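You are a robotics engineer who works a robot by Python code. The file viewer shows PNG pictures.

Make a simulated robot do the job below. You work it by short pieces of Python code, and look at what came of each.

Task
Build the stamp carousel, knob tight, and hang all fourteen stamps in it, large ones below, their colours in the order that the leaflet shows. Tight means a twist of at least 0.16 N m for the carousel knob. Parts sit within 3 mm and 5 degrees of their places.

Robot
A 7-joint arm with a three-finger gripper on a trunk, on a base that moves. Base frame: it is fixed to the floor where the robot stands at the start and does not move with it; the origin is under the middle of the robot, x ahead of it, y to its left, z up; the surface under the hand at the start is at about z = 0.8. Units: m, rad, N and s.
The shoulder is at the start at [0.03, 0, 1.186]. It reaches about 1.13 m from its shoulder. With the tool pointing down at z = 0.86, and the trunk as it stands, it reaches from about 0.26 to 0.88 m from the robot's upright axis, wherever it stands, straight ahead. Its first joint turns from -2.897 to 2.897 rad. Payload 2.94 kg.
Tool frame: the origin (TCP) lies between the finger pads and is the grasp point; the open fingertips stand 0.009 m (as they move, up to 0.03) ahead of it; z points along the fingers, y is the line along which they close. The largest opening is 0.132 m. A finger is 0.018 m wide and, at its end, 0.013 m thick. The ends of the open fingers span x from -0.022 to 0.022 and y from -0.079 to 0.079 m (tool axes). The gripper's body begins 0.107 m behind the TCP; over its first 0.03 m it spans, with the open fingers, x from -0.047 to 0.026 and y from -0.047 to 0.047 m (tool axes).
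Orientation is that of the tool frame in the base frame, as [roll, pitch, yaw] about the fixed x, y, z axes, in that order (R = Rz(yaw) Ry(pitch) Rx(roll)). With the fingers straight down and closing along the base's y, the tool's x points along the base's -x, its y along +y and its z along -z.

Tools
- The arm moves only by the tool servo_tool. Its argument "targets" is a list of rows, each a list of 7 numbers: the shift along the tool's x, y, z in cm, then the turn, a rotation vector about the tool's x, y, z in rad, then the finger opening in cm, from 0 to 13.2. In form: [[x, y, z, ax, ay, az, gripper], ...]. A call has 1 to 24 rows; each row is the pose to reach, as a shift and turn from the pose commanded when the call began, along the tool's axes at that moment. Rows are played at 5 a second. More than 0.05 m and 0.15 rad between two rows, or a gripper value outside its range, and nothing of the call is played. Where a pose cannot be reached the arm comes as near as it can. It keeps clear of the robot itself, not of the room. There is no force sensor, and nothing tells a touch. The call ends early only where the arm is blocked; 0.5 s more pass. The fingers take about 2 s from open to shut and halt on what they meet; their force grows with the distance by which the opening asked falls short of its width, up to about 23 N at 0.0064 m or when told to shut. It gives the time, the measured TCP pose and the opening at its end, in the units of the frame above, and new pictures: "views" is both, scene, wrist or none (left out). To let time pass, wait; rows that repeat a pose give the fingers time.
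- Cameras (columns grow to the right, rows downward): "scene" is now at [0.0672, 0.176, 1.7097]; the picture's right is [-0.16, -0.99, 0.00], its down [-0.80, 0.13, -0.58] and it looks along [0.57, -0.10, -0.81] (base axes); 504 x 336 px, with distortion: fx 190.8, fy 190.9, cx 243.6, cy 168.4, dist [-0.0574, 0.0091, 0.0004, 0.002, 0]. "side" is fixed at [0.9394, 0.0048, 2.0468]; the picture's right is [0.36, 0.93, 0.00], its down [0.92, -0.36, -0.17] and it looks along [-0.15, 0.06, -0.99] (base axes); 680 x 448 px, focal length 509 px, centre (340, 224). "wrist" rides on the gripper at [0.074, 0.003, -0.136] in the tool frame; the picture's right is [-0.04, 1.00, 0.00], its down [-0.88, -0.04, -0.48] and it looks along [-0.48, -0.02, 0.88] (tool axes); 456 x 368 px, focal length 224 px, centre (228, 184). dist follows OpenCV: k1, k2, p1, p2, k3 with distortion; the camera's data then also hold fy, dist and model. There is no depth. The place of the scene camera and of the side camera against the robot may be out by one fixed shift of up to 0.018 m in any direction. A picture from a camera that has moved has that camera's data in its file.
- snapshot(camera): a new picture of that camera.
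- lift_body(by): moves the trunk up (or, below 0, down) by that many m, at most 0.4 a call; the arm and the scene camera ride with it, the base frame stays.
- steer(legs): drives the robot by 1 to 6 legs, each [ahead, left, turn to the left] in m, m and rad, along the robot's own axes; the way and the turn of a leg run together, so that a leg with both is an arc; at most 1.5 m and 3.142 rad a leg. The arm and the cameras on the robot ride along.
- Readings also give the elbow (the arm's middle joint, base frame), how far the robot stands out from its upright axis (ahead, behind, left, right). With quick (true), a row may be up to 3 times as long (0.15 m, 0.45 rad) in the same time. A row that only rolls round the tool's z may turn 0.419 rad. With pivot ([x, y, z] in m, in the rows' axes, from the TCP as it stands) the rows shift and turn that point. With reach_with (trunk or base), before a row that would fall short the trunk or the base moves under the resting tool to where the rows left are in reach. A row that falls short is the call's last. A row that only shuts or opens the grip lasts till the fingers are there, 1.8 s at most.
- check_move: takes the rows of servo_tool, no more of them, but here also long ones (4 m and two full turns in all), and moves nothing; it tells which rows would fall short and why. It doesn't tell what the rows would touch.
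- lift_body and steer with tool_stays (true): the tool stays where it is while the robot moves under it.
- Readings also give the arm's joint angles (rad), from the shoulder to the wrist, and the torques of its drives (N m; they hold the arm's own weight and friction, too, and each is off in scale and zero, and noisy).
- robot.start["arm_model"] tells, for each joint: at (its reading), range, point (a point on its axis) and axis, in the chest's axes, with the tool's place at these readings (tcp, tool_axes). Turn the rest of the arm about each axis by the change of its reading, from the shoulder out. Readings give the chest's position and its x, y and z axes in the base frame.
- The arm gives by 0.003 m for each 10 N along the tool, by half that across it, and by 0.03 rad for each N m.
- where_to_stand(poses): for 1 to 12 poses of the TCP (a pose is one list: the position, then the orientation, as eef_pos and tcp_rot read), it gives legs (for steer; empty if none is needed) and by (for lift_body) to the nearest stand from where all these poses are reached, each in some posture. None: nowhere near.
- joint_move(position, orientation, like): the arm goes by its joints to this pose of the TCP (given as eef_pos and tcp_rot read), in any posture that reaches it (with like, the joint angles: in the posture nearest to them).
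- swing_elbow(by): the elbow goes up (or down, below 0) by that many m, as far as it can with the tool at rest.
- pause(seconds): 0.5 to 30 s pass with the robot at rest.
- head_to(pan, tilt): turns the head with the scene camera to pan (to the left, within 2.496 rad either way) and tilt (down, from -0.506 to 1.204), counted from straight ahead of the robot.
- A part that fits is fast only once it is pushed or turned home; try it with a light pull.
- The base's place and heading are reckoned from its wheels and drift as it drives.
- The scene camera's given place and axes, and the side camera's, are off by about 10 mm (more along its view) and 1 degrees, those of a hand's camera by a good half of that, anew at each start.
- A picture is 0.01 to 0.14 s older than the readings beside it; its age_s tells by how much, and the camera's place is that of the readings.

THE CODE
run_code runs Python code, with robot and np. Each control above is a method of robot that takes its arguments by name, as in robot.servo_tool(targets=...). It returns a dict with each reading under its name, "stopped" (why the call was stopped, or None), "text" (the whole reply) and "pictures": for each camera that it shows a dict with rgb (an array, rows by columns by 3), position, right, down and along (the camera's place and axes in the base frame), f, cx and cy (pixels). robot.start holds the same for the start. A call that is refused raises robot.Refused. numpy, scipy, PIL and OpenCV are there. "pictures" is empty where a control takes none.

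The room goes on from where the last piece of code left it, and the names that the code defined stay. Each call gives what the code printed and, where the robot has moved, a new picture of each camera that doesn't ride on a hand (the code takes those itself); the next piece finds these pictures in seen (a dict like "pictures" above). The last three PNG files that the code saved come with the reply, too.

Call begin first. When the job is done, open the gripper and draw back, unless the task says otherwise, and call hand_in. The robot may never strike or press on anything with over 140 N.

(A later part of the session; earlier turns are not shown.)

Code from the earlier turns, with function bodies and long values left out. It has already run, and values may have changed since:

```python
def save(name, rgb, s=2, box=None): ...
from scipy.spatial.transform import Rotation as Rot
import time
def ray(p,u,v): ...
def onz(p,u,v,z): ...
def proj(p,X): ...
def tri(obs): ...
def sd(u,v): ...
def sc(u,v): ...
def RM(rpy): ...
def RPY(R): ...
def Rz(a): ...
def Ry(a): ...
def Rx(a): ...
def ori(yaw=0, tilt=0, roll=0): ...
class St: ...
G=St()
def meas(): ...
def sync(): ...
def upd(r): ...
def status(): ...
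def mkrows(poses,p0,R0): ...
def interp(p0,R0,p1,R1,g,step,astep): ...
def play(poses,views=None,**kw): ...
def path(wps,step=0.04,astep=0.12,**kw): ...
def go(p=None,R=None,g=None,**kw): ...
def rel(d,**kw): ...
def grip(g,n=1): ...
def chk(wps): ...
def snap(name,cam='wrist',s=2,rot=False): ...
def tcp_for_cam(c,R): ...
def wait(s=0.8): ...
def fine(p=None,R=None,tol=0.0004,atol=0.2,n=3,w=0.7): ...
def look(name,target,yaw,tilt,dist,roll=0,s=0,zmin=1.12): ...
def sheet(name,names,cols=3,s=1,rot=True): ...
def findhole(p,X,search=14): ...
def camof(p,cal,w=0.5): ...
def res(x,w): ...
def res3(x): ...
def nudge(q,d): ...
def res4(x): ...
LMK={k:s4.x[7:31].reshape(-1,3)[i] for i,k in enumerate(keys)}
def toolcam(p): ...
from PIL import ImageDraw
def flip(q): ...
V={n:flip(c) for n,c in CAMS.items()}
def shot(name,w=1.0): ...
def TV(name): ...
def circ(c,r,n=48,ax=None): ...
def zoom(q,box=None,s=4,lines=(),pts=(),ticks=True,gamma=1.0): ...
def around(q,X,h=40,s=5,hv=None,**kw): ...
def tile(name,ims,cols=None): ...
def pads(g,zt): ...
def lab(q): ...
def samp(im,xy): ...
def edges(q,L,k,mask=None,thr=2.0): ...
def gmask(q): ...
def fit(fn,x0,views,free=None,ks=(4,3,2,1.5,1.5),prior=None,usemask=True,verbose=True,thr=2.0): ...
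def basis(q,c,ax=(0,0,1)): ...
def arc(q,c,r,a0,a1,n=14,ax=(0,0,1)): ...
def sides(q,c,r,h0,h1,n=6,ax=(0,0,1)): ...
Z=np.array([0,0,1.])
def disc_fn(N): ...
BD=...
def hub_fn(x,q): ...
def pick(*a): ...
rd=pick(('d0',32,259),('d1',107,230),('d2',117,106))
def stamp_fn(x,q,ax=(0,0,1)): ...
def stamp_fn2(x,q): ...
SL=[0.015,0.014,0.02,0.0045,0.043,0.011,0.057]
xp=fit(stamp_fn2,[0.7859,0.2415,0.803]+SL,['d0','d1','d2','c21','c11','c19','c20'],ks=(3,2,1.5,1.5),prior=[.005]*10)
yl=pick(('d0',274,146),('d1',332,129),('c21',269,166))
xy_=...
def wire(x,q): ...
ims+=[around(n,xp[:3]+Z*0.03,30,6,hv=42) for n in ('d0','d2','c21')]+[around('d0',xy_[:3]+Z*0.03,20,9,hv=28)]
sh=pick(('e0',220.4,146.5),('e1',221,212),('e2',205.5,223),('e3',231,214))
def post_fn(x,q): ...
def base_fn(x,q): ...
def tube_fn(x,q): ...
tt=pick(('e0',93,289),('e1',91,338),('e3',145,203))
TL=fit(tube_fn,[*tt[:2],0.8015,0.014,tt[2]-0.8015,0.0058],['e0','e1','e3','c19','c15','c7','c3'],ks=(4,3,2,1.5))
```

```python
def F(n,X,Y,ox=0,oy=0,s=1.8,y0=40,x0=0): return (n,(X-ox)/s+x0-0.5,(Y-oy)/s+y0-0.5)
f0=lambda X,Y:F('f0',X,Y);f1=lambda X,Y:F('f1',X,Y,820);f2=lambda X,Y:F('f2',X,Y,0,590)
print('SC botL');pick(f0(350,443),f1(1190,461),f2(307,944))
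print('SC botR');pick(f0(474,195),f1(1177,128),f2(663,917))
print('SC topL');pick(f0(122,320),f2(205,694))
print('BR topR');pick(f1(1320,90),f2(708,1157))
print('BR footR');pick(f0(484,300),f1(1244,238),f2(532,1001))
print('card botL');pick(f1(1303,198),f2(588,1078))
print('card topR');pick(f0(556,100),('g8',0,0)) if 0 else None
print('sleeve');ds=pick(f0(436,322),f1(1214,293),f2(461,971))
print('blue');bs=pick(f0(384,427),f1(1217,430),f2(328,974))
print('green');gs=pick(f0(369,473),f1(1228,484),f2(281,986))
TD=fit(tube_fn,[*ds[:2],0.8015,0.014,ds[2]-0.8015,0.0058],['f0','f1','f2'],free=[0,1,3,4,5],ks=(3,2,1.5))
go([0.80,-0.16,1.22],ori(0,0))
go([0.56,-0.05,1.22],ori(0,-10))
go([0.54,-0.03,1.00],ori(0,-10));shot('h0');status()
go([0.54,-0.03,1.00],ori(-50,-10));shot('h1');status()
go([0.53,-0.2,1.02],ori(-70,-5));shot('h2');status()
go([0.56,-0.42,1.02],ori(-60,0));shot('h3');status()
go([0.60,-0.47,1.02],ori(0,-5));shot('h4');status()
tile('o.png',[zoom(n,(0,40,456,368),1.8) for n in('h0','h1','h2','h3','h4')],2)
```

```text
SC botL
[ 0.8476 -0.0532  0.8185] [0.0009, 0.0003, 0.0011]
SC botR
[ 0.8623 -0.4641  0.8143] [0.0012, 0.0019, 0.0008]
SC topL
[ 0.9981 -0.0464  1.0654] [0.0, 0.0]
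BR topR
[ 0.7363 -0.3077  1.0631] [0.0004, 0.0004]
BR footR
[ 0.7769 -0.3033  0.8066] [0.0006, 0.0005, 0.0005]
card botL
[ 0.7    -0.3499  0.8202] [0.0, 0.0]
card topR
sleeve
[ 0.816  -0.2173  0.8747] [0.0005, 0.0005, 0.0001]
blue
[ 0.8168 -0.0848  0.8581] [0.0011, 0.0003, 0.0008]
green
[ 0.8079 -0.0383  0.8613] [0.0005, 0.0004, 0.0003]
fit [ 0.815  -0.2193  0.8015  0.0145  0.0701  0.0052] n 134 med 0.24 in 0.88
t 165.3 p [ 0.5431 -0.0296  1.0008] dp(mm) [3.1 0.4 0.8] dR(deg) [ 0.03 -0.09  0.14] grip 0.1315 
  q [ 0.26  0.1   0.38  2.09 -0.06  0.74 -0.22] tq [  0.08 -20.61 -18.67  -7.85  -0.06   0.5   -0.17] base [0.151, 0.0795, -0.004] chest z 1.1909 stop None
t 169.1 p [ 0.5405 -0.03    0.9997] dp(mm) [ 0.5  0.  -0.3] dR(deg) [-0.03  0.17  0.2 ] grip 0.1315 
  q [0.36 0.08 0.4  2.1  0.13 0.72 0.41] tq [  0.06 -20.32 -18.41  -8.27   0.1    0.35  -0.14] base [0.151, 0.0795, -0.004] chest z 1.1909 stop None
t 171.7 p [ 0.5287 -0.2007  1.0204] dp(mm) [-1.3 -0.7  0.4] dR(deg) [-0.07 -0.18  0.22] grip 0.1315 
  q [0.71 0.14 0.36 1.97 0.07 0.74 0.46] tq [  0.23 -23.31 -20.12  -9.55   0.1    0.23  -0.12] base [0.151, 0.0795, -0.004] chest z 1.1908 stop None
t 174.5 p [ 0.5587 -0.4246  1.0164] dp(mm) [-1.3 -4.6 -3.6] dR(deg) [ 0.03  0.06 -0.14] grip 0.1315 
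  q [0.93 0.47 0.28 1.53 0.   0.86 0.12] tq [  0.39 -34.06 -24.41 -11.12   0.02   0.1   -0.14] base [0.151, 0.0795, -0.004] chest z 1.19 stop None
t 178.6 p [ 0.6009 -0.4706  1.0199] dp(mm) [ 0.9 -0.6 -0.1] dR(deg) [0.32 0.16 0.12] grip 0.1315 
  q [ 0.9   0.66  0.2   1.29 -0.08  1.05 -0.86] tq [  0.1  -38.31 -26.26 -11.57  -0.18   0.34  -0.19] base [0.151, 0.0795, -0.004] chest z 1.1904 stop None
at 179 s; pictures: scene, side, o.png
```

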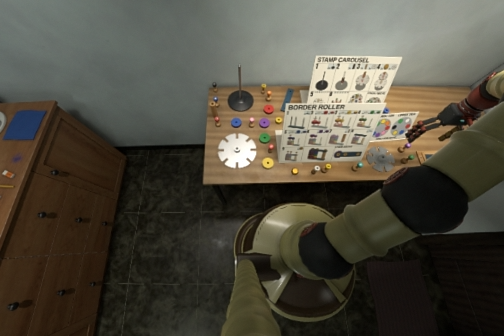

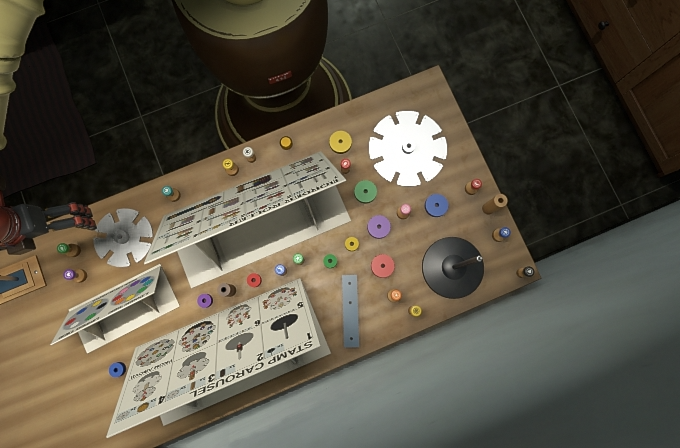

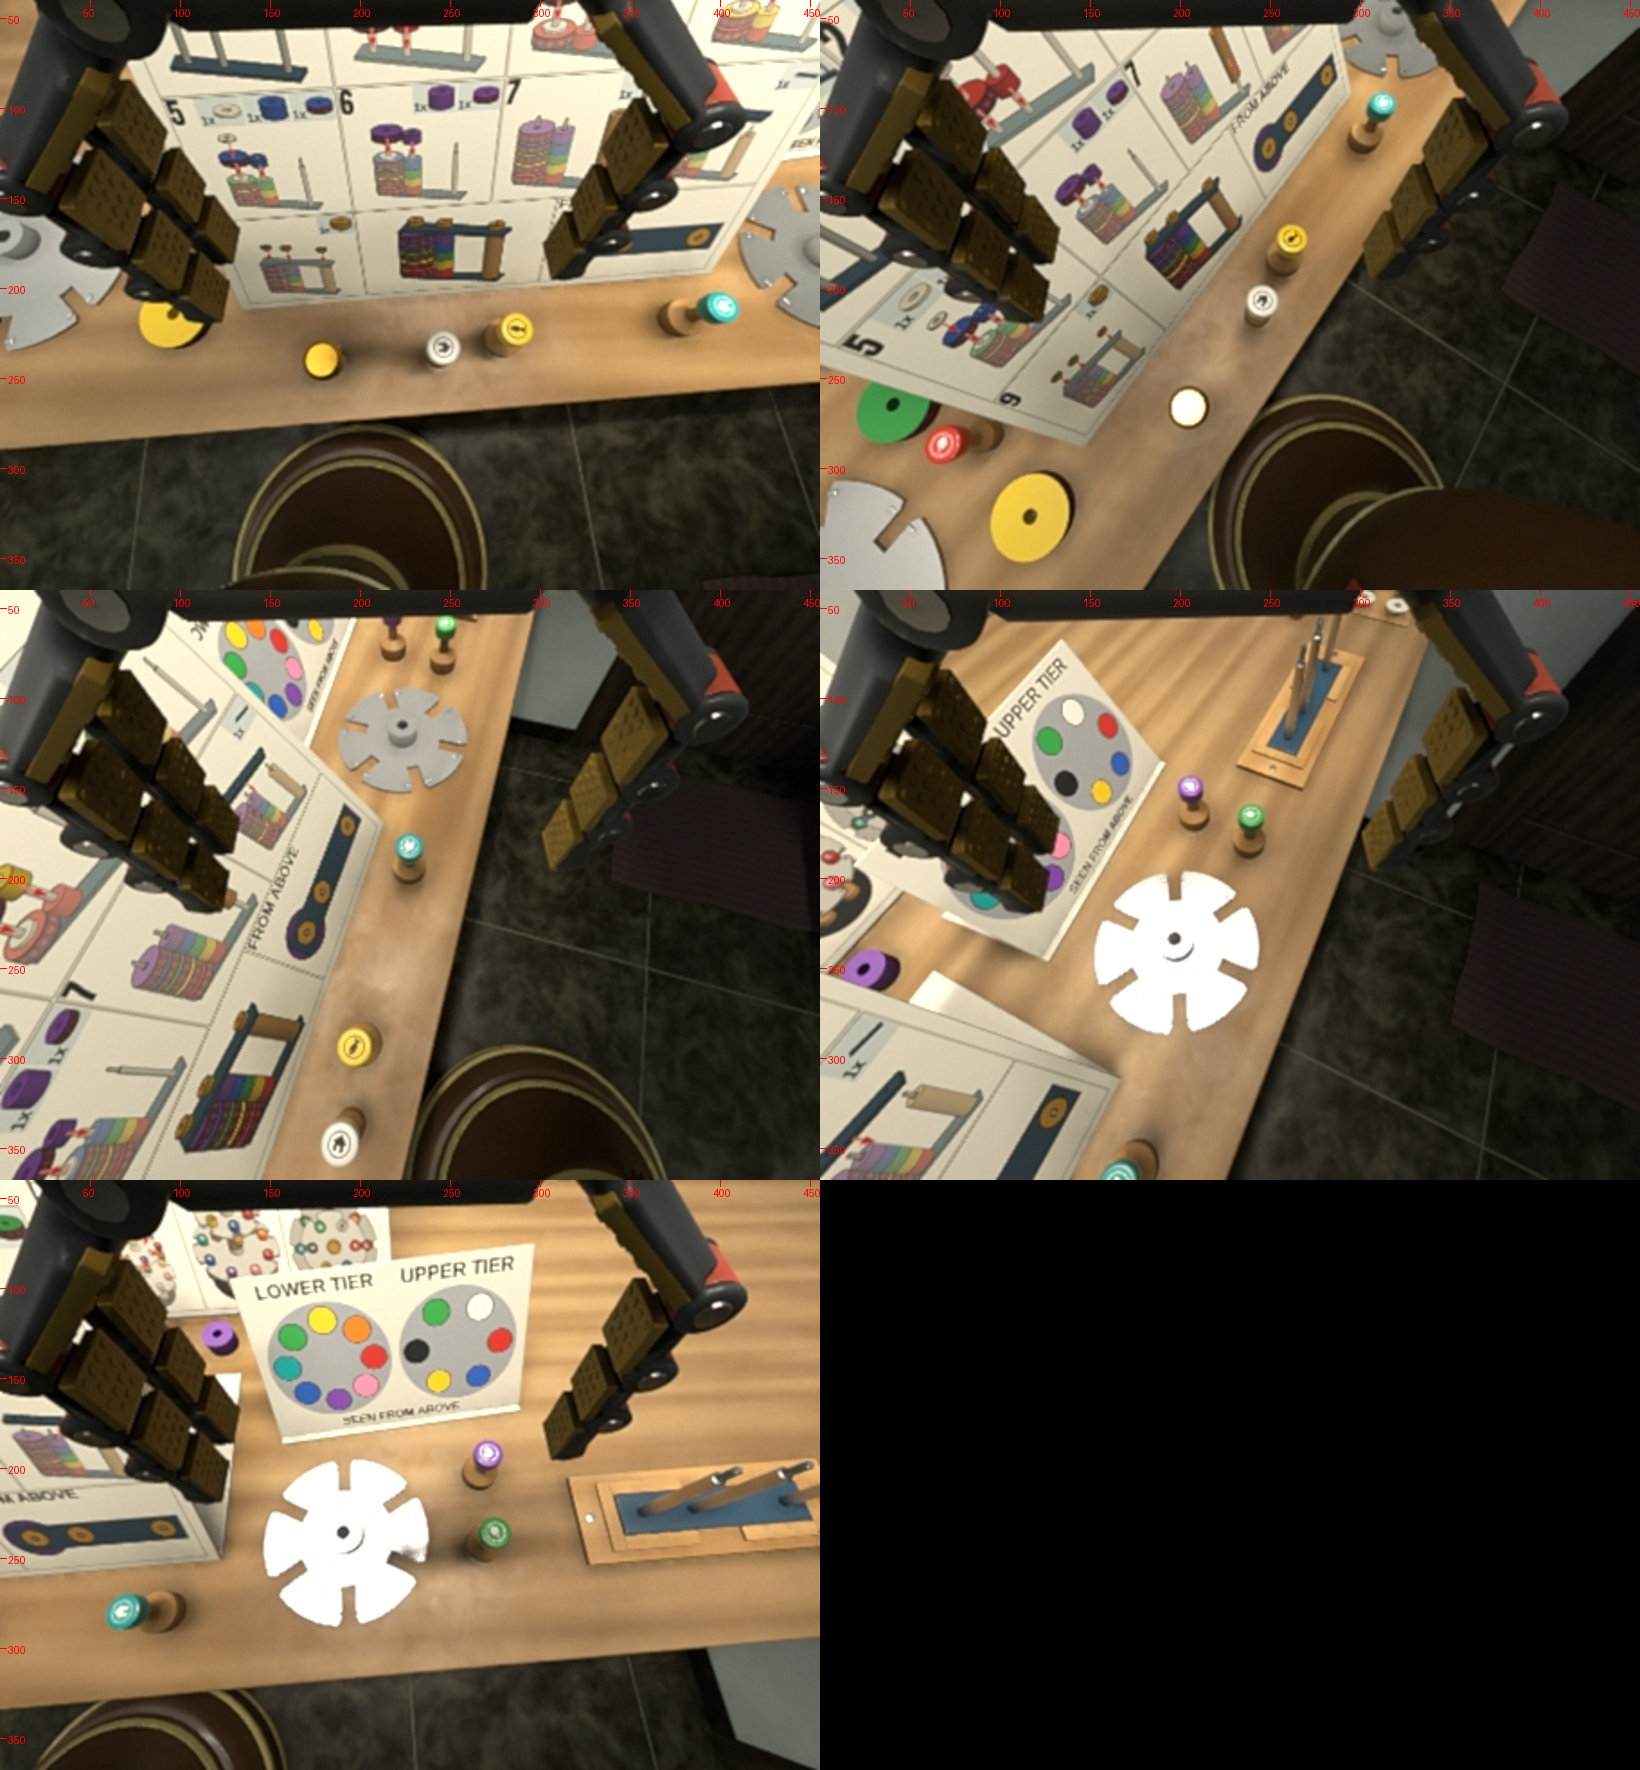

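```python
h0=lambda X,Y:F('h0',X,Y);h1=lambda X,Y:F('h1',X,Y,820);h2=lambda X,Y:F('h2',X,Y,0,590);h3=lambda X,Y:F('h3',X,Y,820,590);h4=lambda X,Y:F('h4',X,Y,0,1180)
print('BR botL');pick(h0(243,309),h1(1087,444));print('BR botR');pick(h0(711,271),h1(1349,94),h2(381,824),h3(1119,1080),h4(220,1558))
print('card topR');pick(h3(1062,639),h4(534,1244));print('card botR');pick(h3(1164,762),h4(520,1409))
kn=pick(h0(321,360),h1(1188,407));sdh=pick(h2(402,725),h3(1174,939),h4(343,1532))
ZT=0.8015
SL=[0.0153,0.015,0.02,0.005,0.0432,0.0115,0.058]
ST0={'Lpink':(xp[:2],['d0','d1','d2','c21','c11','c19','c20']),'Lred':(rd[:2],['d0','d1','d2','c11','c19','c15']),
'Swhite':(pick(h0(443,348),h1(1262,301),h2(339,1144))[:2],['h0','h1','h2','f1']),
'Lyellow':(pick(h0(516,329),h1(1292,238),h2(354,1047))[:2],['h0','h1','h2','f1','f0']),
'Lteal':(pick(h0(720,307),h1(1383,103),h2(409,846),h4(124,1612))[:2],['h0','h1','h2','h4']),
'Lpurple':(pick(h3(1190,787),h4(487,1453))[:2],['h2','h3','h4']),
'Lgreen':(pick(h3(1251,816),h4(494,1531),h2(446,624))[:2],['h2','h3','h4']),
'Sblue':(bs[:2],['f0','f1','f2','c6']),'Sgreen':(gs[:2],['f0','f1','f2','c6']),
'Syellow':(pick(('e0',304,239),('e1',311,272),('e2',238.5,205.5),('e3',303,330))[:2],['e0','e1','e2','e3','d0']),
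'Lorange':(pick(('e0',329,262),('e1',335,308),('e2',267,212))[:2],['e0','e1','e2','d2']),
'Lblue':(pick(('e0',134,267),('e1',134,294),('e3',188,201))[:2],['e0','e1','e3','d1']),
'Sblack':(pick(('e0',154,226),('e1',156,236),('e3',233,180),('e2',107,323))[:2],['e0','e1','e2','e3','d1']),
'Sred':(onz(V['d2'],441,220,0.8595)[:2],['d2','h1','c10','c11','c20','c13'])}
ST={};ims=[]
for k,(xy,vs) in ST0.items():
    x0=[*xy,ZT]+SL
    if k[0]=='S': x0[3]=0.0115
    print(k,end=' ');x=fit(stamp_fn,x0,vs,free=[0,1,3,8,9],ks=(3,2,1.5),prior=[.005]*5);ST[k]=x
    im=around(vs[0],x[:3]+Z*0.03,26,4,hv=32,lines=[(L,'cyan') for L in stamp_fn(x,V[vs[0]])],ticks=False);ImageDraw.Draw(im).text((2,2),k,fill='white');ims.append(im)
tile('o.png',ims,7)
a_=onz(V['h4'],*h4(345,1490)[1:],0.805)-sdh;print(a_)
SD=fit(disc_fn(6),[*sdh[:2],0.805,np.arctan2(a_[1],a_[0]),0.074,0.046,0.006],['h2','h3','h4'],ks=(4,3,2,1.5),prior=[.02,.02,.02,1,.02,.02,.02])
tile('k.png',[around(n,kn-Z*0.01,22,8) for n in('c20','c12','f1','h0')])
```

```text
BR botL
[0.5631 0.0963 0.8304] [0.0001, 0.0001]
BR botR
[ 0.5866 -0.312   0.805 ] [0.0021, 0.0009, 0.0016, 0.0007, 0.0002]
card topR
[ 0.7993 -0.5852  0.9358] [0.0004, 0.0004]
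card botR
[ 0.7212 -0.5946  0.8048] [0.0004, 0.0004]
[0.5206 0.0317 0.8306] [0.0005, 0.0005]
[ 0.6008 -0.4216  0.8238] [0.0006, 0.0005, 0.0002]
[ 0.5232 -0.0616  0.8579] [0.0006, 0.0003, 0.0003]
[ 0.5343 -0.1164  0.8585] [0.0005, 0.0005, 0.0002]
[ 0.5447 -0.2729  0.8574] [0.001, 0.0006, 0.0005, 0.0001]
[ 0.6529 -0.5437  0.8601] [0.0003, 0.0003]
[ 0.589  -0.5418  0.859 ] [0.0001, 0.0011, 0.0012]
[1.0154 0.1748 0.858 ] [0.0007, 0.0021, 0.0026, 0.0002]
[0.966  0.1459 0.8574] [0.0008, 0.0014, 0.0007]
[0.9222 0.4397 0.8585] [0.0009, 0.002, 0.0022]
[1.0256 0.4546 0.8564] [0.0009, 0.0003, 0.001, 0.0003]
Lpink fit [0.7871 0.2409 0.8015 0.0156 0.015  0.02   0.005  0.0432 0.0115 0.0582] n 300 med 0.24 in 0.86
Lred fit [0.7904 0.4221 0.8015 0.0156 0.015  0.02   0.005  0.0432 0.0112 0.0566] n 232 med 0.27 in 0.86
Swhite fit [ 0.5229 -0.062   0.8015  0.0113  0.015   0.02    0.005   0.0432  0.0113  0.0617] n 162 med 0.25 in 0.83
Lyellow fit [ 0.5339 -0.1167  0.8015  0.0161  0.015   0.02    0.005   0.0432  0.0111  0.0612] n 196 med 0.31 in 0.89
Lteal fit [ 0.5442 -0.2732  0.8015  0.0157  0.015   0.02    0.005   0.0432  0.0112  0.0549] n 172 med 0.28 in 0.87
Lpurple fit [ 0.6536 -0.5463  0.8015  0.0161  0.015   0.02    0.005   0.0432  0.0114  0.0524] n 99 med 0.27 in 0.95
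Lgreen fit [ 0.5886 -0.5431  0.8015  0.0158  0.015   0.02    0.005   0.0432  0.0102  0.056 ] n 120 med 0.39 in 0.73
Sblue fit [ 0.816  -0.085   0.8015  0.0073  0.015   0.02    0.005   0.0432  0.0095  0.0601] n 158 med 0.35 in 0.81
Sgreen fit [ 0.8068 -0.0372  0.8015  0.0113  0.015   0.02    0.005   0.0432  0.0092  0.0607] n 166 med 0.31 in 0.8
Syellow fit [1.0159 0.1738 0.8015 0.0114 0.015  0.02   0.005  0.0432 0.0115 0.0585] n 198 med 0.27 in 0.88
Lorange fit [0.965  0.1457 0.8015 0.0151 0.015  0.02   0.005  0.0432 0.0095 0.0598] n 124 med 0.28 in 0.79
Lblue fit [0.9212 0.4384 0.8015 0.0153 0.015  0.02   0.005  0.0432 0.0109 0.0556] n 175 med 0.32 in 0.83
Sblack fit [1.0258 0.4532 0.8015 0.0111 0.015  0.02   0.005  0.0432 0.0109 0.0544] n 203 med 0.24 in 0.91
Sred fit [0.6331 0.1478 0.8015 0.0113 0.015  0.02   0.005  0.0432 0.011  0.055 ] n 233 med 0.36 in 0.82
[ 0.0424  0.0023 -0.0188]
fit [ 0.6004 -0.4222  0.8052  0.0542  0.0725  0.042   0.006 ] n 359 med 0.22 in 0.93
at 179 s; pictures: o.png, k.png
```

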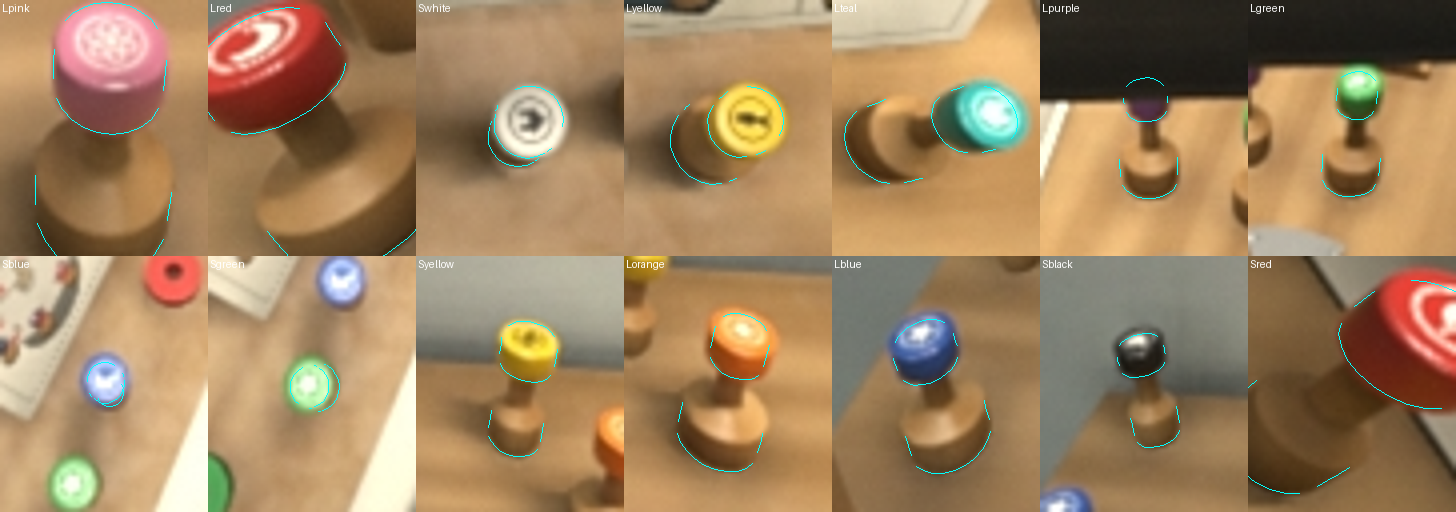

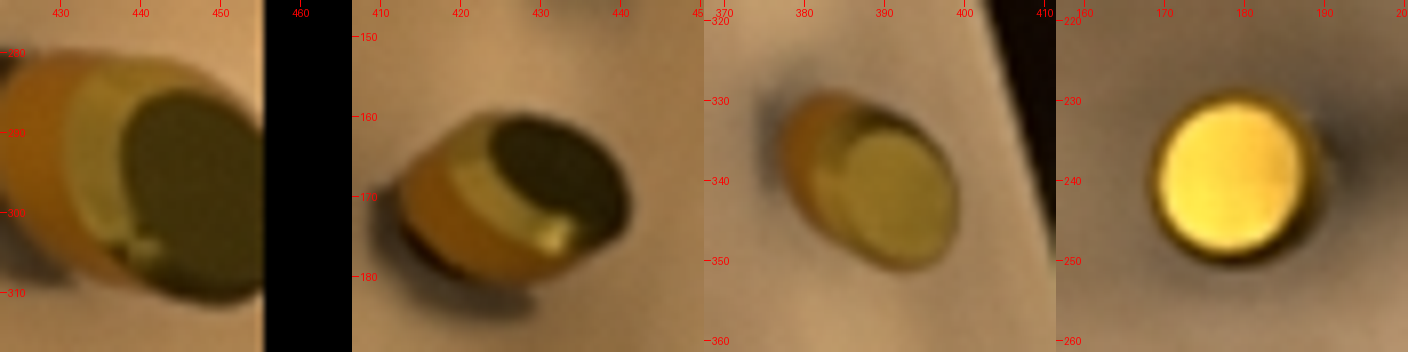

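```python
AM=robot.start['arm_model'];Q0=np.array(AM['at']);PT=np.array(AM['point']);AX=np.array(AM['axis']);AX/=np.linalg.norm(AX,axis=1,keepdims=True);QR=np.array(AM['range'])
TA=np.array(AM['tool_axes']).T;TA=Rot.from_matrix(TA).as_matrix()
def fk(q,ch=None):
    cp=np.array(G.last['chest position']) if ch is None else ch;R=np.array(G.last['chest axes']).T;t=cp.copy();ps=[];axs=[]
    for i in range(7):
        ps.append(R@PT[i]+t);axs.append(R@AX[i]);Ri=Rot.from_rotvec(AX[i]*(q[i]-Q0[i])).as_matrix();t=t+R@(PT[i]-Ri@PT[i]);R=R@Ri
    return R@np.array(AM['tcp'])+t,R@TA,np.array(ps),np.array(axs)
def ik(p,R,q,it=30,ch=None):
    q=np.array(q,float)
    for _ in range(it):
        tp,tR,ps,axs=fk(q,ch);e=np.r_[p-tp,Rot.from_matrix(R@tR.T).as_rotvec()*0.3]
        if np.linalg.norm(e)<2e-4: break
        J=np.vstack([np.cross(axs,tp-ps).T,axs.T*0.3]);dq=J.T@np.linalg.solve(J@J.T+1e-4*np.eye(6),e)
        q=np.clip(q+dq*min(1,0.3/np.abs(dq).max()),QR[:,0],QR[:,1])
    return q,np.linalg.norm(e)
print(fk(G.last['joint angles'])[0],meas()[0])
def grid(xs,ys,zs): return np.array([[x,y,z] for x in xs for y in ys for z in zs])
def hand_pts(g):
    g=g/100;zt=np.interp(g,[0,0.02,0.05,0.08,0.11,0.132],[0.027,0.029,0.0295,0.026,0.018,0.009]);P=[];nm=[]
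    for sgn,xs in((1,np.linspace(-.022,.022,7)),(-1,np.linspace(-.009,.009,3))):
        P.append(grid(xs,[sgn*g/2,sgn*(g/2+.013)],[zt,zt-.007,zt-.014]))
        P.append(grid(xs*1.1,[sgn*g/2,sgn*(g/2+.02)],np.linspace(zt-.02,zt-.075,7)))
        for f in np.linspace(0,1,6):
            y=(1-f)*(g/2+0.012)+f*0.034;P.append(grid(xs*1.1,[sgn*(y-.009),sgn*(y+.009)],[(1-f)*(zt-.07)+f*-0.107]))
    F_=np.vstack(P)
    B=grid(np.linspace(-.047,.026,7),np.linspace(-.047,.047,9),np.linspace(-.107,-.17,5))
    C=grid([0.03,0.06,0.08,0.10],[-.025,0,.025],[-.13,-.16,-.19])
    return F_,B,C
def quad_d(P,A,B,C_):
    u=B-A;v=C_-A;s=np.clip((P-A)@u/(u@u),0,1);t=np.clip((P-A)@v/(v@v),0,1);return np.linalg.norm(P-A-s[:,None]*u-t[:,None]*v,axis=1)
def cyl_d(P,c,r,z0,z1):
    a=np.linalg.norm(P[:,:2]-np.array(c[:2]),axis=1)-r;b=np.maximum(z0-P[:,2],P[:,2]-z1)
    return np.where((a<0)&(b<0),np.maximum(a,b),np.hypot(np.maximum(a,0),np.maximum(b,0)))
A_=np.array
OB={'BR':lambda P:quad_d(P,A_([.571,.107,.803]),A_([.587,-.313,.803]),A_([.722,.112,1.065]))-0.004,
'BRrib1':lambda P:np.minimum(quad_d(P,A_([.76,.035,.803]),A_([.68,.035,.99]),A_([.68,.035,.77])),quad_d(P,A_([.775,-.235,.803]),A_([.695,-.235,.99]),A_([.695,-.235,.77])))-0.003,
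'SC':lambda P:quad_d(P,A_([.843,-.049,.803]),A_([.857,-.468,.803]),A_([.998,-.044,1.066]))-0.003,
'card':lambda P:quad_d(P,A_([.70,-.345,.803]),A_([.721,-.596,.803]),A_([.779,-.338,.937]))-0.004,
'table':lambda P:np.where((P[:,0]>0.44)&(P[:,1]<0.52),P[:,2]-ZT,1),
'wall':lambda P:1.085-P[:,0],
'jig':lambda P:cyl_d(P,[0.63,-0.72],0.06,0.8,0.95)}
CY={k:[x[:2].copy(),0.0155 if k[0]=='L' else 0.0115,ZT,ZT+0.059] for k,x in ST.items()}
PC=np.array([0.9545,0.3039])
CY.update(post=[PC,0.0055,0.8,1.054],base=[PC,0.075,0.8,0.82],light=[TL[:2],0.0147,0.8,0.902],dark=[TD[:2],0.0147,0.8,0.872],knob=[kn[:2],0.016,0.8,0.831],bighub=[BD[:2],0.016,0.8,0.824],smallhub=[SD[:2],0.016,0.8,0.824],
  bigdisc=[BD[:2],0.098,0.8,0.805],smalldisc=[SD[:2],0.073,0.8,0.805],r1=[A_([.817,-.165]),.018,.8,.82],r2=[A_([.822,-.275]),.018,.8,.82])
for k in ('blue','purple','green','red','yellow'): CY['ring'+k]=[LMK[k][:2],0.029,0.8,0.817]
for k in ('sy','sg'): CY['ring'+k]=[LMK[k][:2],0.018,0.8,0.82]
def clear(p,R,g,q=None,skip=(),held=None):
    parts=dict(zip(('fing','body','cam'),[(p+X@R.T,0) for X in hand_pts(g)]))
    parts['wrist']=(p+np.outer(np.linspace(-.17,-.25,5),R[:,2]),0.046);parts['j6']=((p-0.268*R[:,2])[None],0.062)
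    if q is not None:
        ps=fk(q)[2];parts['fore']=(ps[5]+np.outer(np.linspace(0,1,14),ps[4]-ps[5]),0.058)
    if held is not None: parts['held']=(p+held@R.T,0)
    out=[]
    for pn,(P,r) in parts.items():
        for k,f in OB.items():
            if k not in skip and not(pn=='held' and k=='table'): out.append((float(f(P).min()-r),pn,k))
        for k,c in CY.items():
            if k not in skip: out.append((float(cyl_d(P,*c).min()-r),pn,k))
    return sorted(out)
def plan(wps,skip=(),held=None,show=True,start=None):
    p,R,g=(G.p,G.R,G.g) if start is None else start;q=np.array(G.last['joint angles']);worst={};me=0
    for w in wps:
        p1=p if w[0] is None else np.array(w[0],float);R1=R if len(w)<2 or w[1] is None else w[1];g=g if len(w)<3 or w[2] is None else w[2]
        for pp,RR,gg in interp(p,R,p1,R1,g,0.015,0.1):
            q,e=ik(pp,RR,q);me=max(me,e)
            for d,a,b in clear(pp,RR,gg,q,skip,held)[:4]: worst[(a,b)]=min(worst.get((a,b),9),d)
        p,R=p1,R1
    w=sorted((round(d*1000,1),k) for k,d in worst.items())
    if show: print('clear mm',w[:5],'ikerr',round(me,4),'q',q.round(2))
    return w[0][0],me,q
def safe(wps,skip=(),held=None,m=8,show=False,**kw):
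    d,e,q=plan(wps,skip,held,show)
    if d<m or e>0.003:
        plan(wps,skip,held,True);raise RuntimeError('clearance')
    return path(wps,**kw)
t0=time.time()
for yaw,tilt in [(0,0),(0,-8),(-90,0),(90,0),(180,0)]:
    print(yaw,tilt,end=' ');plan([([0.6,-0.45,1.22],None),([*TD[:2],1.2],ori(yaw,tilt),5),([*TD[:2],0.872],None)],skip=['dark'])
print(time.time()-t0)
```

```text
[ 0.5972 -0.4707  1.0218] [ 0.6009 -0.4706  1.0199]
0 0 clear mm [(-2.9, ('cam', 'BR')), (22.1, ('cam', 'BRrib1')), (22.5, ('fing', 'r1')), (22.5, ('fing', 'r2')), (30.6, ('wrist', 'BR'))] ikerr 0.0002 q [ 0.44  0.81  0.29  1.26 -0.01  0.77 -0.43]
0 -8 clear mm [(-2.1, ('cam', 'BR')), (20.3, ('fing', 'r1')), (21.5, ('fing', 'r2')), (28.3, ('fing', 'SC')), (50.5, ('fing', 'BRrib1'))] ikerr 0.0002 q [ 0.41  0.91  0.24  1.15 -0.07  0.97 -0.37]
-90 0 clear mm [(12.7, ('fing', 'SC')), (15.6, ('fing', 'BRrib1')), (27.8, ('body', 'BR')), (30.2, ('fing', 'BR')), (30.3, ('fing', 'r2'))] ikerr 0.0002 q [ 0.44  0.81  0.29  1.26 -0.01  0.77  1.14]
90 0 clear mm [(13.1, ('fing', 'SC')), (14.4, ('fing', 'BRrib1')), (28.6, ('body', 'BR')), (29.6, ('fing', 'BR')), (30.4, ('wrist', 'BR'))] ikerr 0.0002 q [ 0.44  0.82  0.29  1.26 -0.01  0.77 -2.  ]
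180 0 clear mm [(22.5, ('fing', 'r1')), (22.5, ('fing', 'r2')), (27.8, ('body', 'BR')), (27.8, ('fing', 'SC')), (30.4, ('wrist', 'BR'))] ikerr 0.1717 q [ 0.44  0.87  0.18  1.34 -0.01  0.76 -3.  ]
4.810796499252319
at 179 s; pictures: none, as the robot has not moved
```

```python
R=ori(-90,0)
safe([([0.6,-0.45,1.2],None),([*TD[:2],1.2],R,5),([*TD[:2],0.95],None)],show=True)
shot('i0');status()
safe([([*TD[:2],0.92],None)],show=True);shot('i1');status()
TD=fit(tube_fn,TD,['f0','f1','f2','i0','i1'],free=[0,1,3,4,5],ks=(3,2,1.5))
print(fit(tube_fn,TD,['i0','i1'],free=[0,1],ks=(3,2,1.5)))
tile('o.png',[zoom('i1',(60,60,400,368),2.5,lines=[(L,'cyan') for L in tube_fn(TD,V['i1'])]),around('i1',TD[:3]+Z*0.05,45,8)])
```

```text
clear mm [(28.3, ('body', 'BR')), (30.0, ('fing', 'BR')), (45.5, ('fing', 'BRrib1')), (47.4, ('wrist', 'BR')), (74.7, ('fing', 'SC'))] ikerr 0.0002 q [ 0.44  0.72  0.26  1.29 -0.    0.88  1.14]
t 186.3 p [ 0.8151 -0.2182  0.9491] dp(mm) [ 0.1  1.1 -0.9] dR(deg) [-0.   -0.02 -0.05] grip 0.0498 
  q [0.44 0.68 0.3  1.28 0.   0.87 1.13] tq [  0.15 -38.77 -26.41 -11.31  -0.04   0.07  -0.17] base [0.151, 0.0795, -0.004] chest z 1.1904 stop None
clear mm [(21.2, ('fing', 'dark')), (28.2, ('body', 'BR')), (33.9, ('fing', 'BRrib1')), (34.1, ('wrist', 'BR')), (39.5, ('fing', 'BR'))] ikerr 0.0002 q [ 0.44  0.73  0.31  1.26 -0.    0.84  1.13]
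t 188.1 p [ 0.8143 -0.218   0.9199] dp(mm) [-0.7  1.3 -0.1] dR(deg) [-0.   -0.02 -0.05] grip 0.0498 
  q [0.44 0.72 0.32 1.27 0.   0.83 1.13] tq [  0.19 -39.48 -26.41 -10.83  -0.03   0.07  -0.22] base [0.151, 0.0795, -0.004] chest z 1.1904 stop None
fit [ 0.8152 -0.2193  0.8015  0.0147  0.0689  0.0057] n 221 med 0.18 in 0.9
fit [ 0.8152 -0.2193  0.8015  0.0147  0.0689  0.0057] n 89 med 0.14 in 0.98
[ 0.8152 -0.2193  0.8015  0.0147  0.0689  0.0057]
at 188 s; pictures: scene, side, o.png
```

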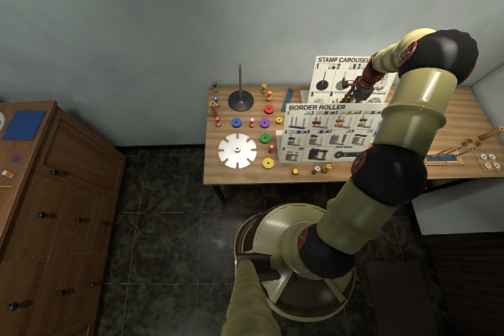

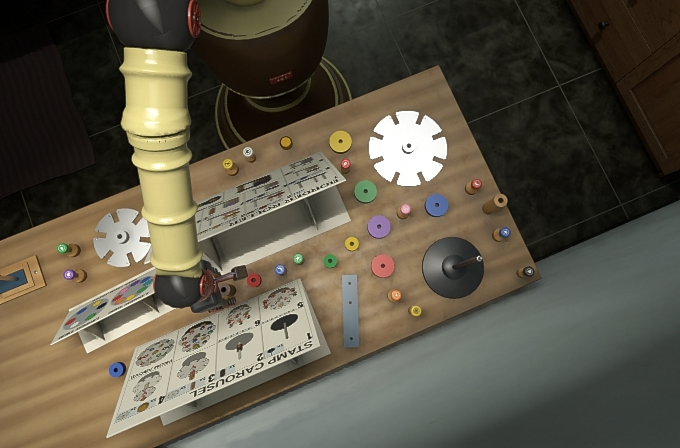

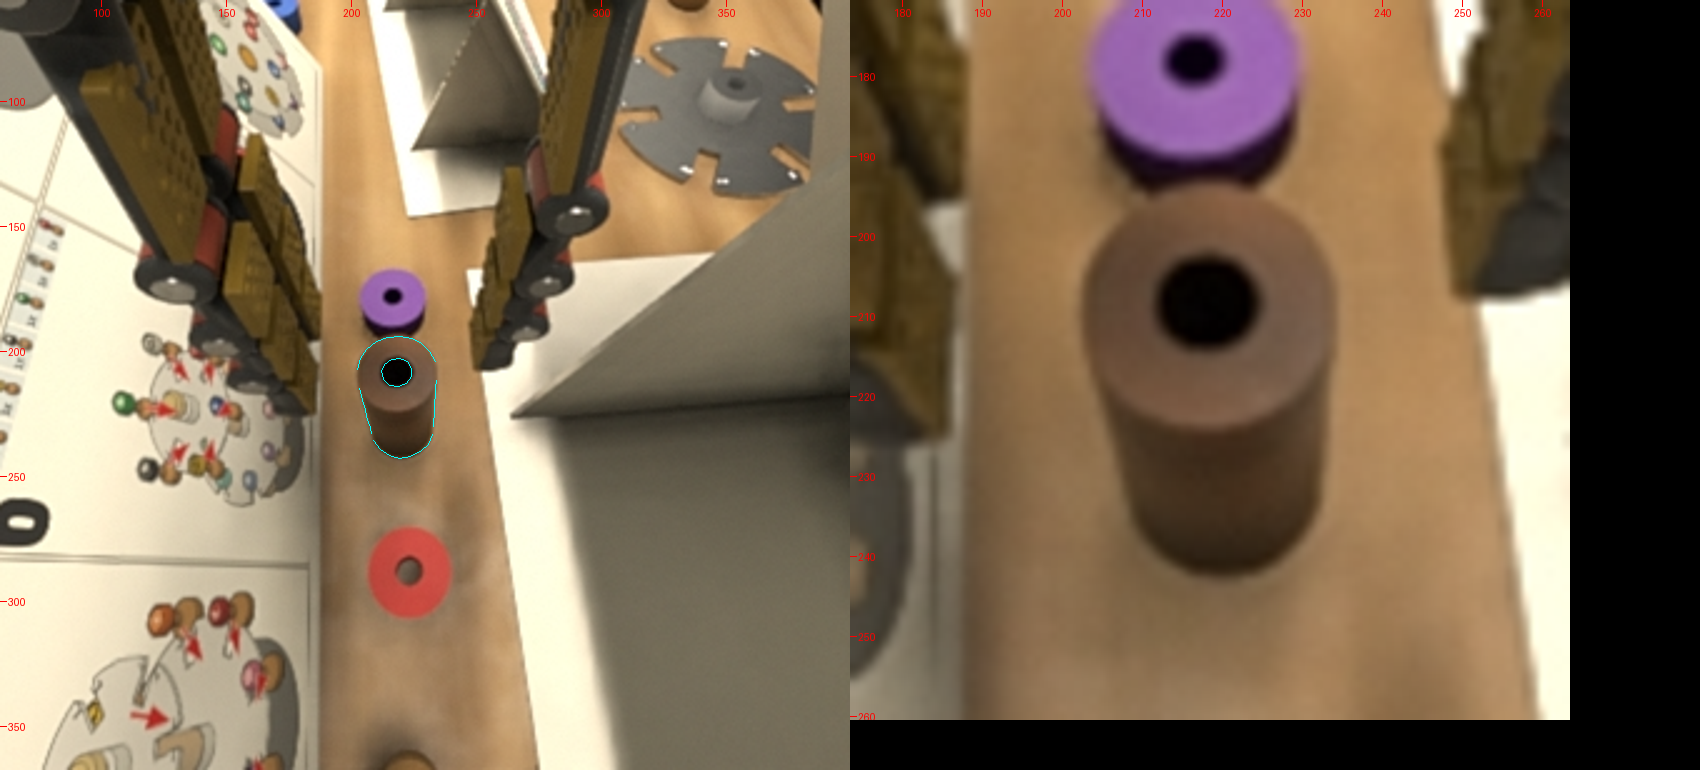

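```python
safe([([TD[0],TD[1]-0.0005,0.877],None,4.4)],skip=['dark'],step=0.012,show=True);wait(0.6);status()
def close(w,n=2):
    # come up to the part gently, then squeeze
    play([(G.p,G.R,w+0.3)]*1+[(G.p,G.R,max(w-0.15,0))]*1+[(G.p,G.R,max(w-0.9,0))]*n);wait(0.5);return G.last['grip_width']
print(close(2.85));shot('i2',0);status()
rel([0,0,0.03],step=0.01);shot('i3');status()
tile('o.png',[zoom(n,(150,120,300,270),4) for n in('i2','i3')])
```

```text
clear mm [(17.8, ('fing', 'SC')), (20.1, ('fing', 'BRrib1')), (27.9, ('body', 'BR')), (30.5, ('wrist', 'BR'))] ikerr 0.0002 q [ 0.44  0.79  0.33  1.23 -0.    0.78  1.13]
t 191.0 p [ 0.8161 -0.2184  0.8769] dp(mm) [ 0.9  1.4 -0.1] dR(deg) [ 0.17  0.21 -0.05] grip 0.044 
  q [0.44 0.78 0.34 1.24 0.   0.78 1.13] tq [  0.14 -40.29 -26.1  -10.37  -0.08   0.01  -0.13] base [0.151, 0.0795, -0.004] chest z 1.1904 stop None
0.0274
t 193.2 p [ 0.8164 -0.2181  0.8771] dp(mm) [1.2 1.7 0.1] dR(deg) [-0.17  0.02 -0.1 ] grip 0.0274 
  q [ 0.44  0.77  0.34  1.25 -0.    0.78  1.13] tq [  0.2  -40.16 -26.22 -10.41  -0.05   0.    -0.14] base [0.151, 0.0795, -0.004] chest z 1.1904 stop None
t 195.3 p [ 0.8156 -0.2189  0.9052] dp(mm) [ 0.4  0.9 -1.8] dR(deg) [-0.17  0.02 -0.1 ] grip 0.0274 
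  q [0.44 0.74 0.33 1.25 0.   0.82 1.13] tq [  0.29 -40.12 -26.41 -10.97  -0.07   0.03  -0.16] base [0.151, 0.0795, -0.004] chest z 1.1904 stop None
at 195 s; pictures: scene, side, o.png
```

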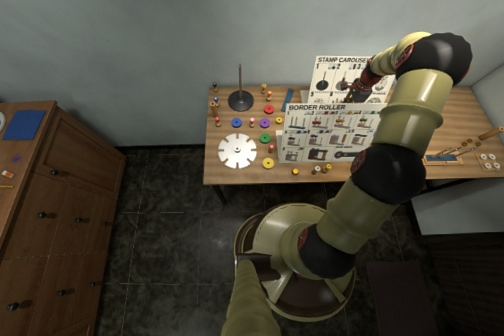

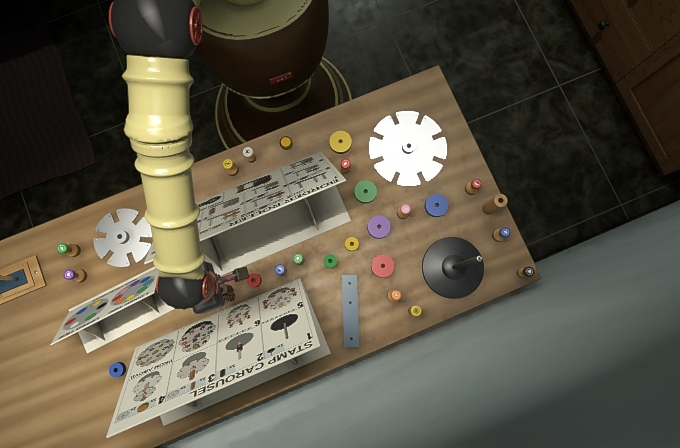

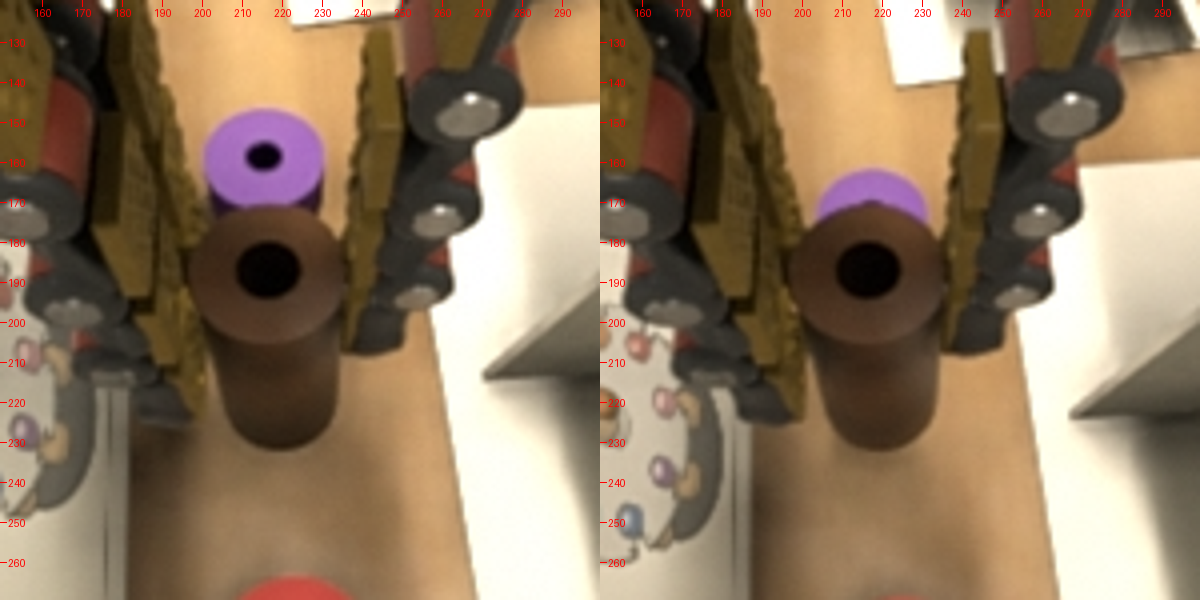

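```python
def heldcyl(r,z0,z1,c=(0,0,0),ax=(0,0,1)):
    return np.vstack([circ(np.array(c)+np.array(ax)*z,r,8,ax) for z in np.linspace(z0,z1,4)])
def htube_fn(x,q):
    # x: top centre in tool frame, tilt about y, about x, r, L, rb
    ax=Ry(x[3])@Rx(x[4])@-Z;c=np.array(x[:3])-ax*x[6]
    return [*sides(q,c,x[5],0.004,x[6]-0.004,8,ax),arc(q,x[:3],x[5],120,240,10,ax),arc(q,x[:3],x[5],-60,60,10,ax),arc(q,c,x[5],-70,70,8,ax),arc(q,x[:3],x[7],0,360,12,ax)]
print(fit(htube_fn,[0,0,0.006,0,0,0.0147,0.069,0.0057],[TV('i3')],free=[0,1,2,3,4],usemask=False,ks=(3,2,1.5),prior=[.005,.005,.005,.05,.05]))
del CY['dark']
H=heldcyl(0.0147,0.005,0.076)
SP=np.array([0.70,0.432])
safe([([*TD[:2],1.2],None),([0.72,0.3,1.2],ori(20,0)),([*SP,1.1],None),([*SP,0.90],None)],held=H,show=True)
shot('i4');status()
go([*SP,0.877],step=0.005);wait(0.7);status();shot('i5',0)
tile('o.png',[zoom(n,(100,100,350,330),3) for n in('i4','i5')])
```

```text
fit [ 0.0004 -0.0001  0.0056 -0.0086  0.0012  0.0147  0.069   0.0057] n 54 med 0.17 in 0.93
[ 0.0004 -0.0001  0.0056 -0.0086  0.0012  0.0147  0.069   0.0057]
clear mm [(27.8, ('held', 'bigdisc')), (28.1, ('body', 'BR')), (33.8, ('fing', 'BR')), (33.9, ('held', 'r1')), (34.5, ('held', 'r2'))] ikerr 0.0002 q [-0.6   0.59  0.41  1.46 -0.01  0.68  0.26]
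t 205.3 p [0.7014 0.432  0.9007] dp(mm) [1.4 0.  0.7] dR(deg) [-0.01 -0.07 -0.08] grip 0.0274 
  q [-0.59  0.55  0.46  1.44  0.    0.68  0.25] tq [  0.07 -35.02 -24.94  -9.96   0.03   0.13  -0.18] base [0.151, 0.0795, -0.004] chest z 1.1944 stop None
t 207.3 p [0.7017 0.4321 0.8766] dp(mm) [ 1.7  0.1 -0.4] dR(deg) [-0.01 -0.07 -0.08] grip 0.0274 
  q [-0.59  0.59  0.48  1.43 -0.    0.64  0.25] tq [ -0.61 -34.57 -23.24  -8.72   0.03   0.03  -0.07] base [0.151, 0.0795, -0.004] chest z 1.1944 stop None
at 207 s; pictures: scene, side, o.png
```

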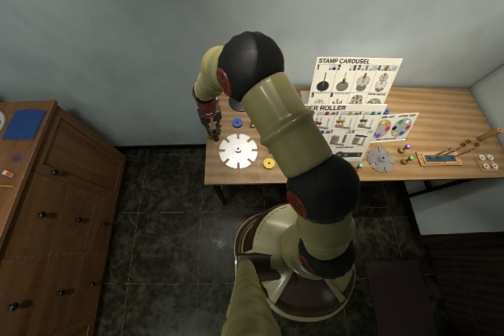

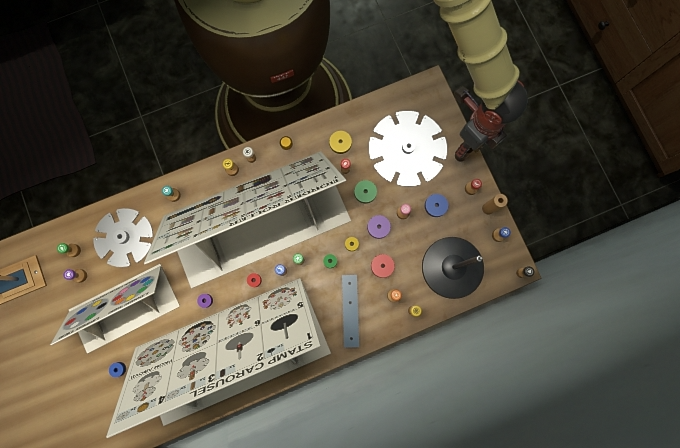

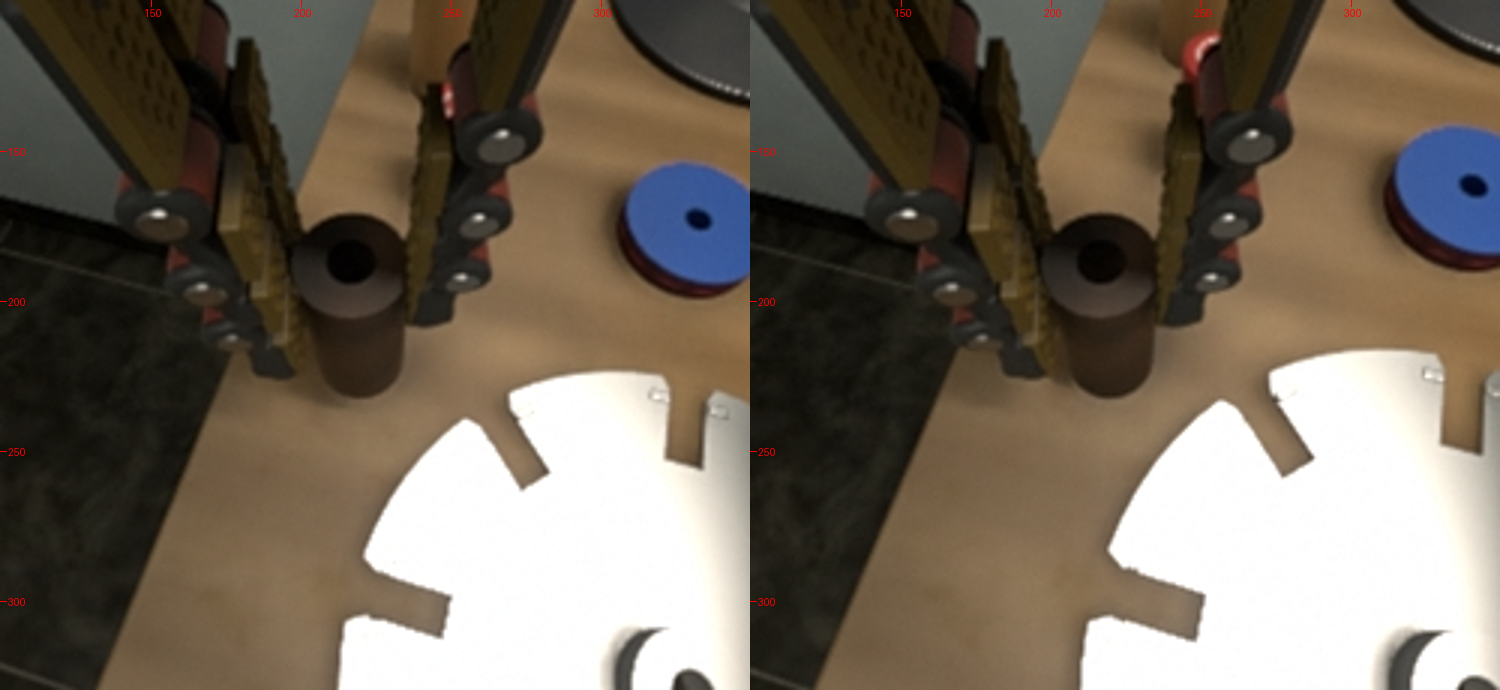

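```python
def tq(n=3):
    a=[]
    for i in range(n): wait(0.5);a.append(G.last['joint torques'])
    return np.mean(a,0)
def force(t1,t0):
    tp,tR,ps,axs=fk(G.last['joint angles']);J=np.cross(axs,tp-ps)
    w=np.array([1/.25,1/.4,1/.25,1/.15,1/.06,1/.06,0])
    return -np.linalg.lstsq(J*w[:,None],(np.array(t1)-t0)*w,rcond=None)[0]
def release(g):
    w=G.last['grip_width']*100
    play([(G.p,G.R,min(g,w+0.35))]+[(G.p,G.R,g)]*2);wait(0.5)
release(5.2)
R=ori(20,35)
def tcp_at(X,R,pt): return np.array(X)-R@np.array(pt)
X=np.array([0.701,0.432,ZT+0.046])
safe([([*SP,0.93],None),(tcp_at(X+Z*0.06,R,[0,0,0.005])-0.02*R[:,2],R)],show=True)
shot('j0');status()
TD=fit(tube_fn,[0.701,0.432,*TD[2:]],['j0'],free=[0,1],ks=(4,3,2,1.5))
X[:2]=TD[:2]
safe([(tcp_at(X,R,[0,0,0.005]),R)],show=True,step=0.015)
shot('j1');status()
TD=fit(tube_fn,TD,['j1'],free=[0,1],ks=(4,3,2,1.5))
tile('o.png',[zoom(n,(100,80,350,310),3,lines=[(L,'cyan') for L in tube_fn(TD,V[n])]) for n in('j0','j1')])
```

```text
clear mm [(56.2, ('fing', 'bigdisc')), (57.1, ('fing', 'Lred')), (59.5, ('fing', 'table')), (90.1, ('fing', 'ringblue')), (115.8, ('fing', 'bighub'))] ikerr 0.0001 q [-0.68 -0.22  1.45  1.24 -1.17  0.2   1.44]
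t 212.7 p [0.6874 0.4276 0.9288] dp(mm) [-0.1  0.5  0.8] dR(deg) [-0.08  0.14 -0.05] grip 0.0522 
  q [-0.68 -0.2   1.37  1.31 -1.21  0.2   1.48] tq [  0.04 -23.23 -26.11 -11.02  -0.3   -0.05  -0.17] base [0.151, 0.0795, -0.004] chest z 1.1844 stop None
fit [0.7013 0.432  0.8015 0.0147 0.0689 0.0057] n 46 med 0.21 in 1.0
clear mm [(13.5, ('fing', 'table')), (26.2, ('fing', 'bigdisc')), (43.6, ('fing', 'Lred')), (74.8, ('fing', 'ringblue'))] ikerr 0.0 q [-0.67 -0.12  1.62  1.   -1.33  0.18  1.59]
t 215.4 p [0.6989 0.4309 0.8533] dp(mm) [ 0.3 -0.2  1.7] dR(deg) [-0.08  0.14 -0.05] grip 0.0522 
  q [-0.67 -0.1   1.54  1.1  -1.45  0.18  1.72] tq [  0.04 -24.28 -26.02 -10.41  -0.3    0.25  -0.13] base [0.151, 0.0795, -0.004] chest z 1.1794 stop None
fit [0.7021 0.4317 0.8015 0.0147 0.0689 0.0057] n 45 med 0.23 in 1.0
at 215 s; pictures: scene, side, o.png
```

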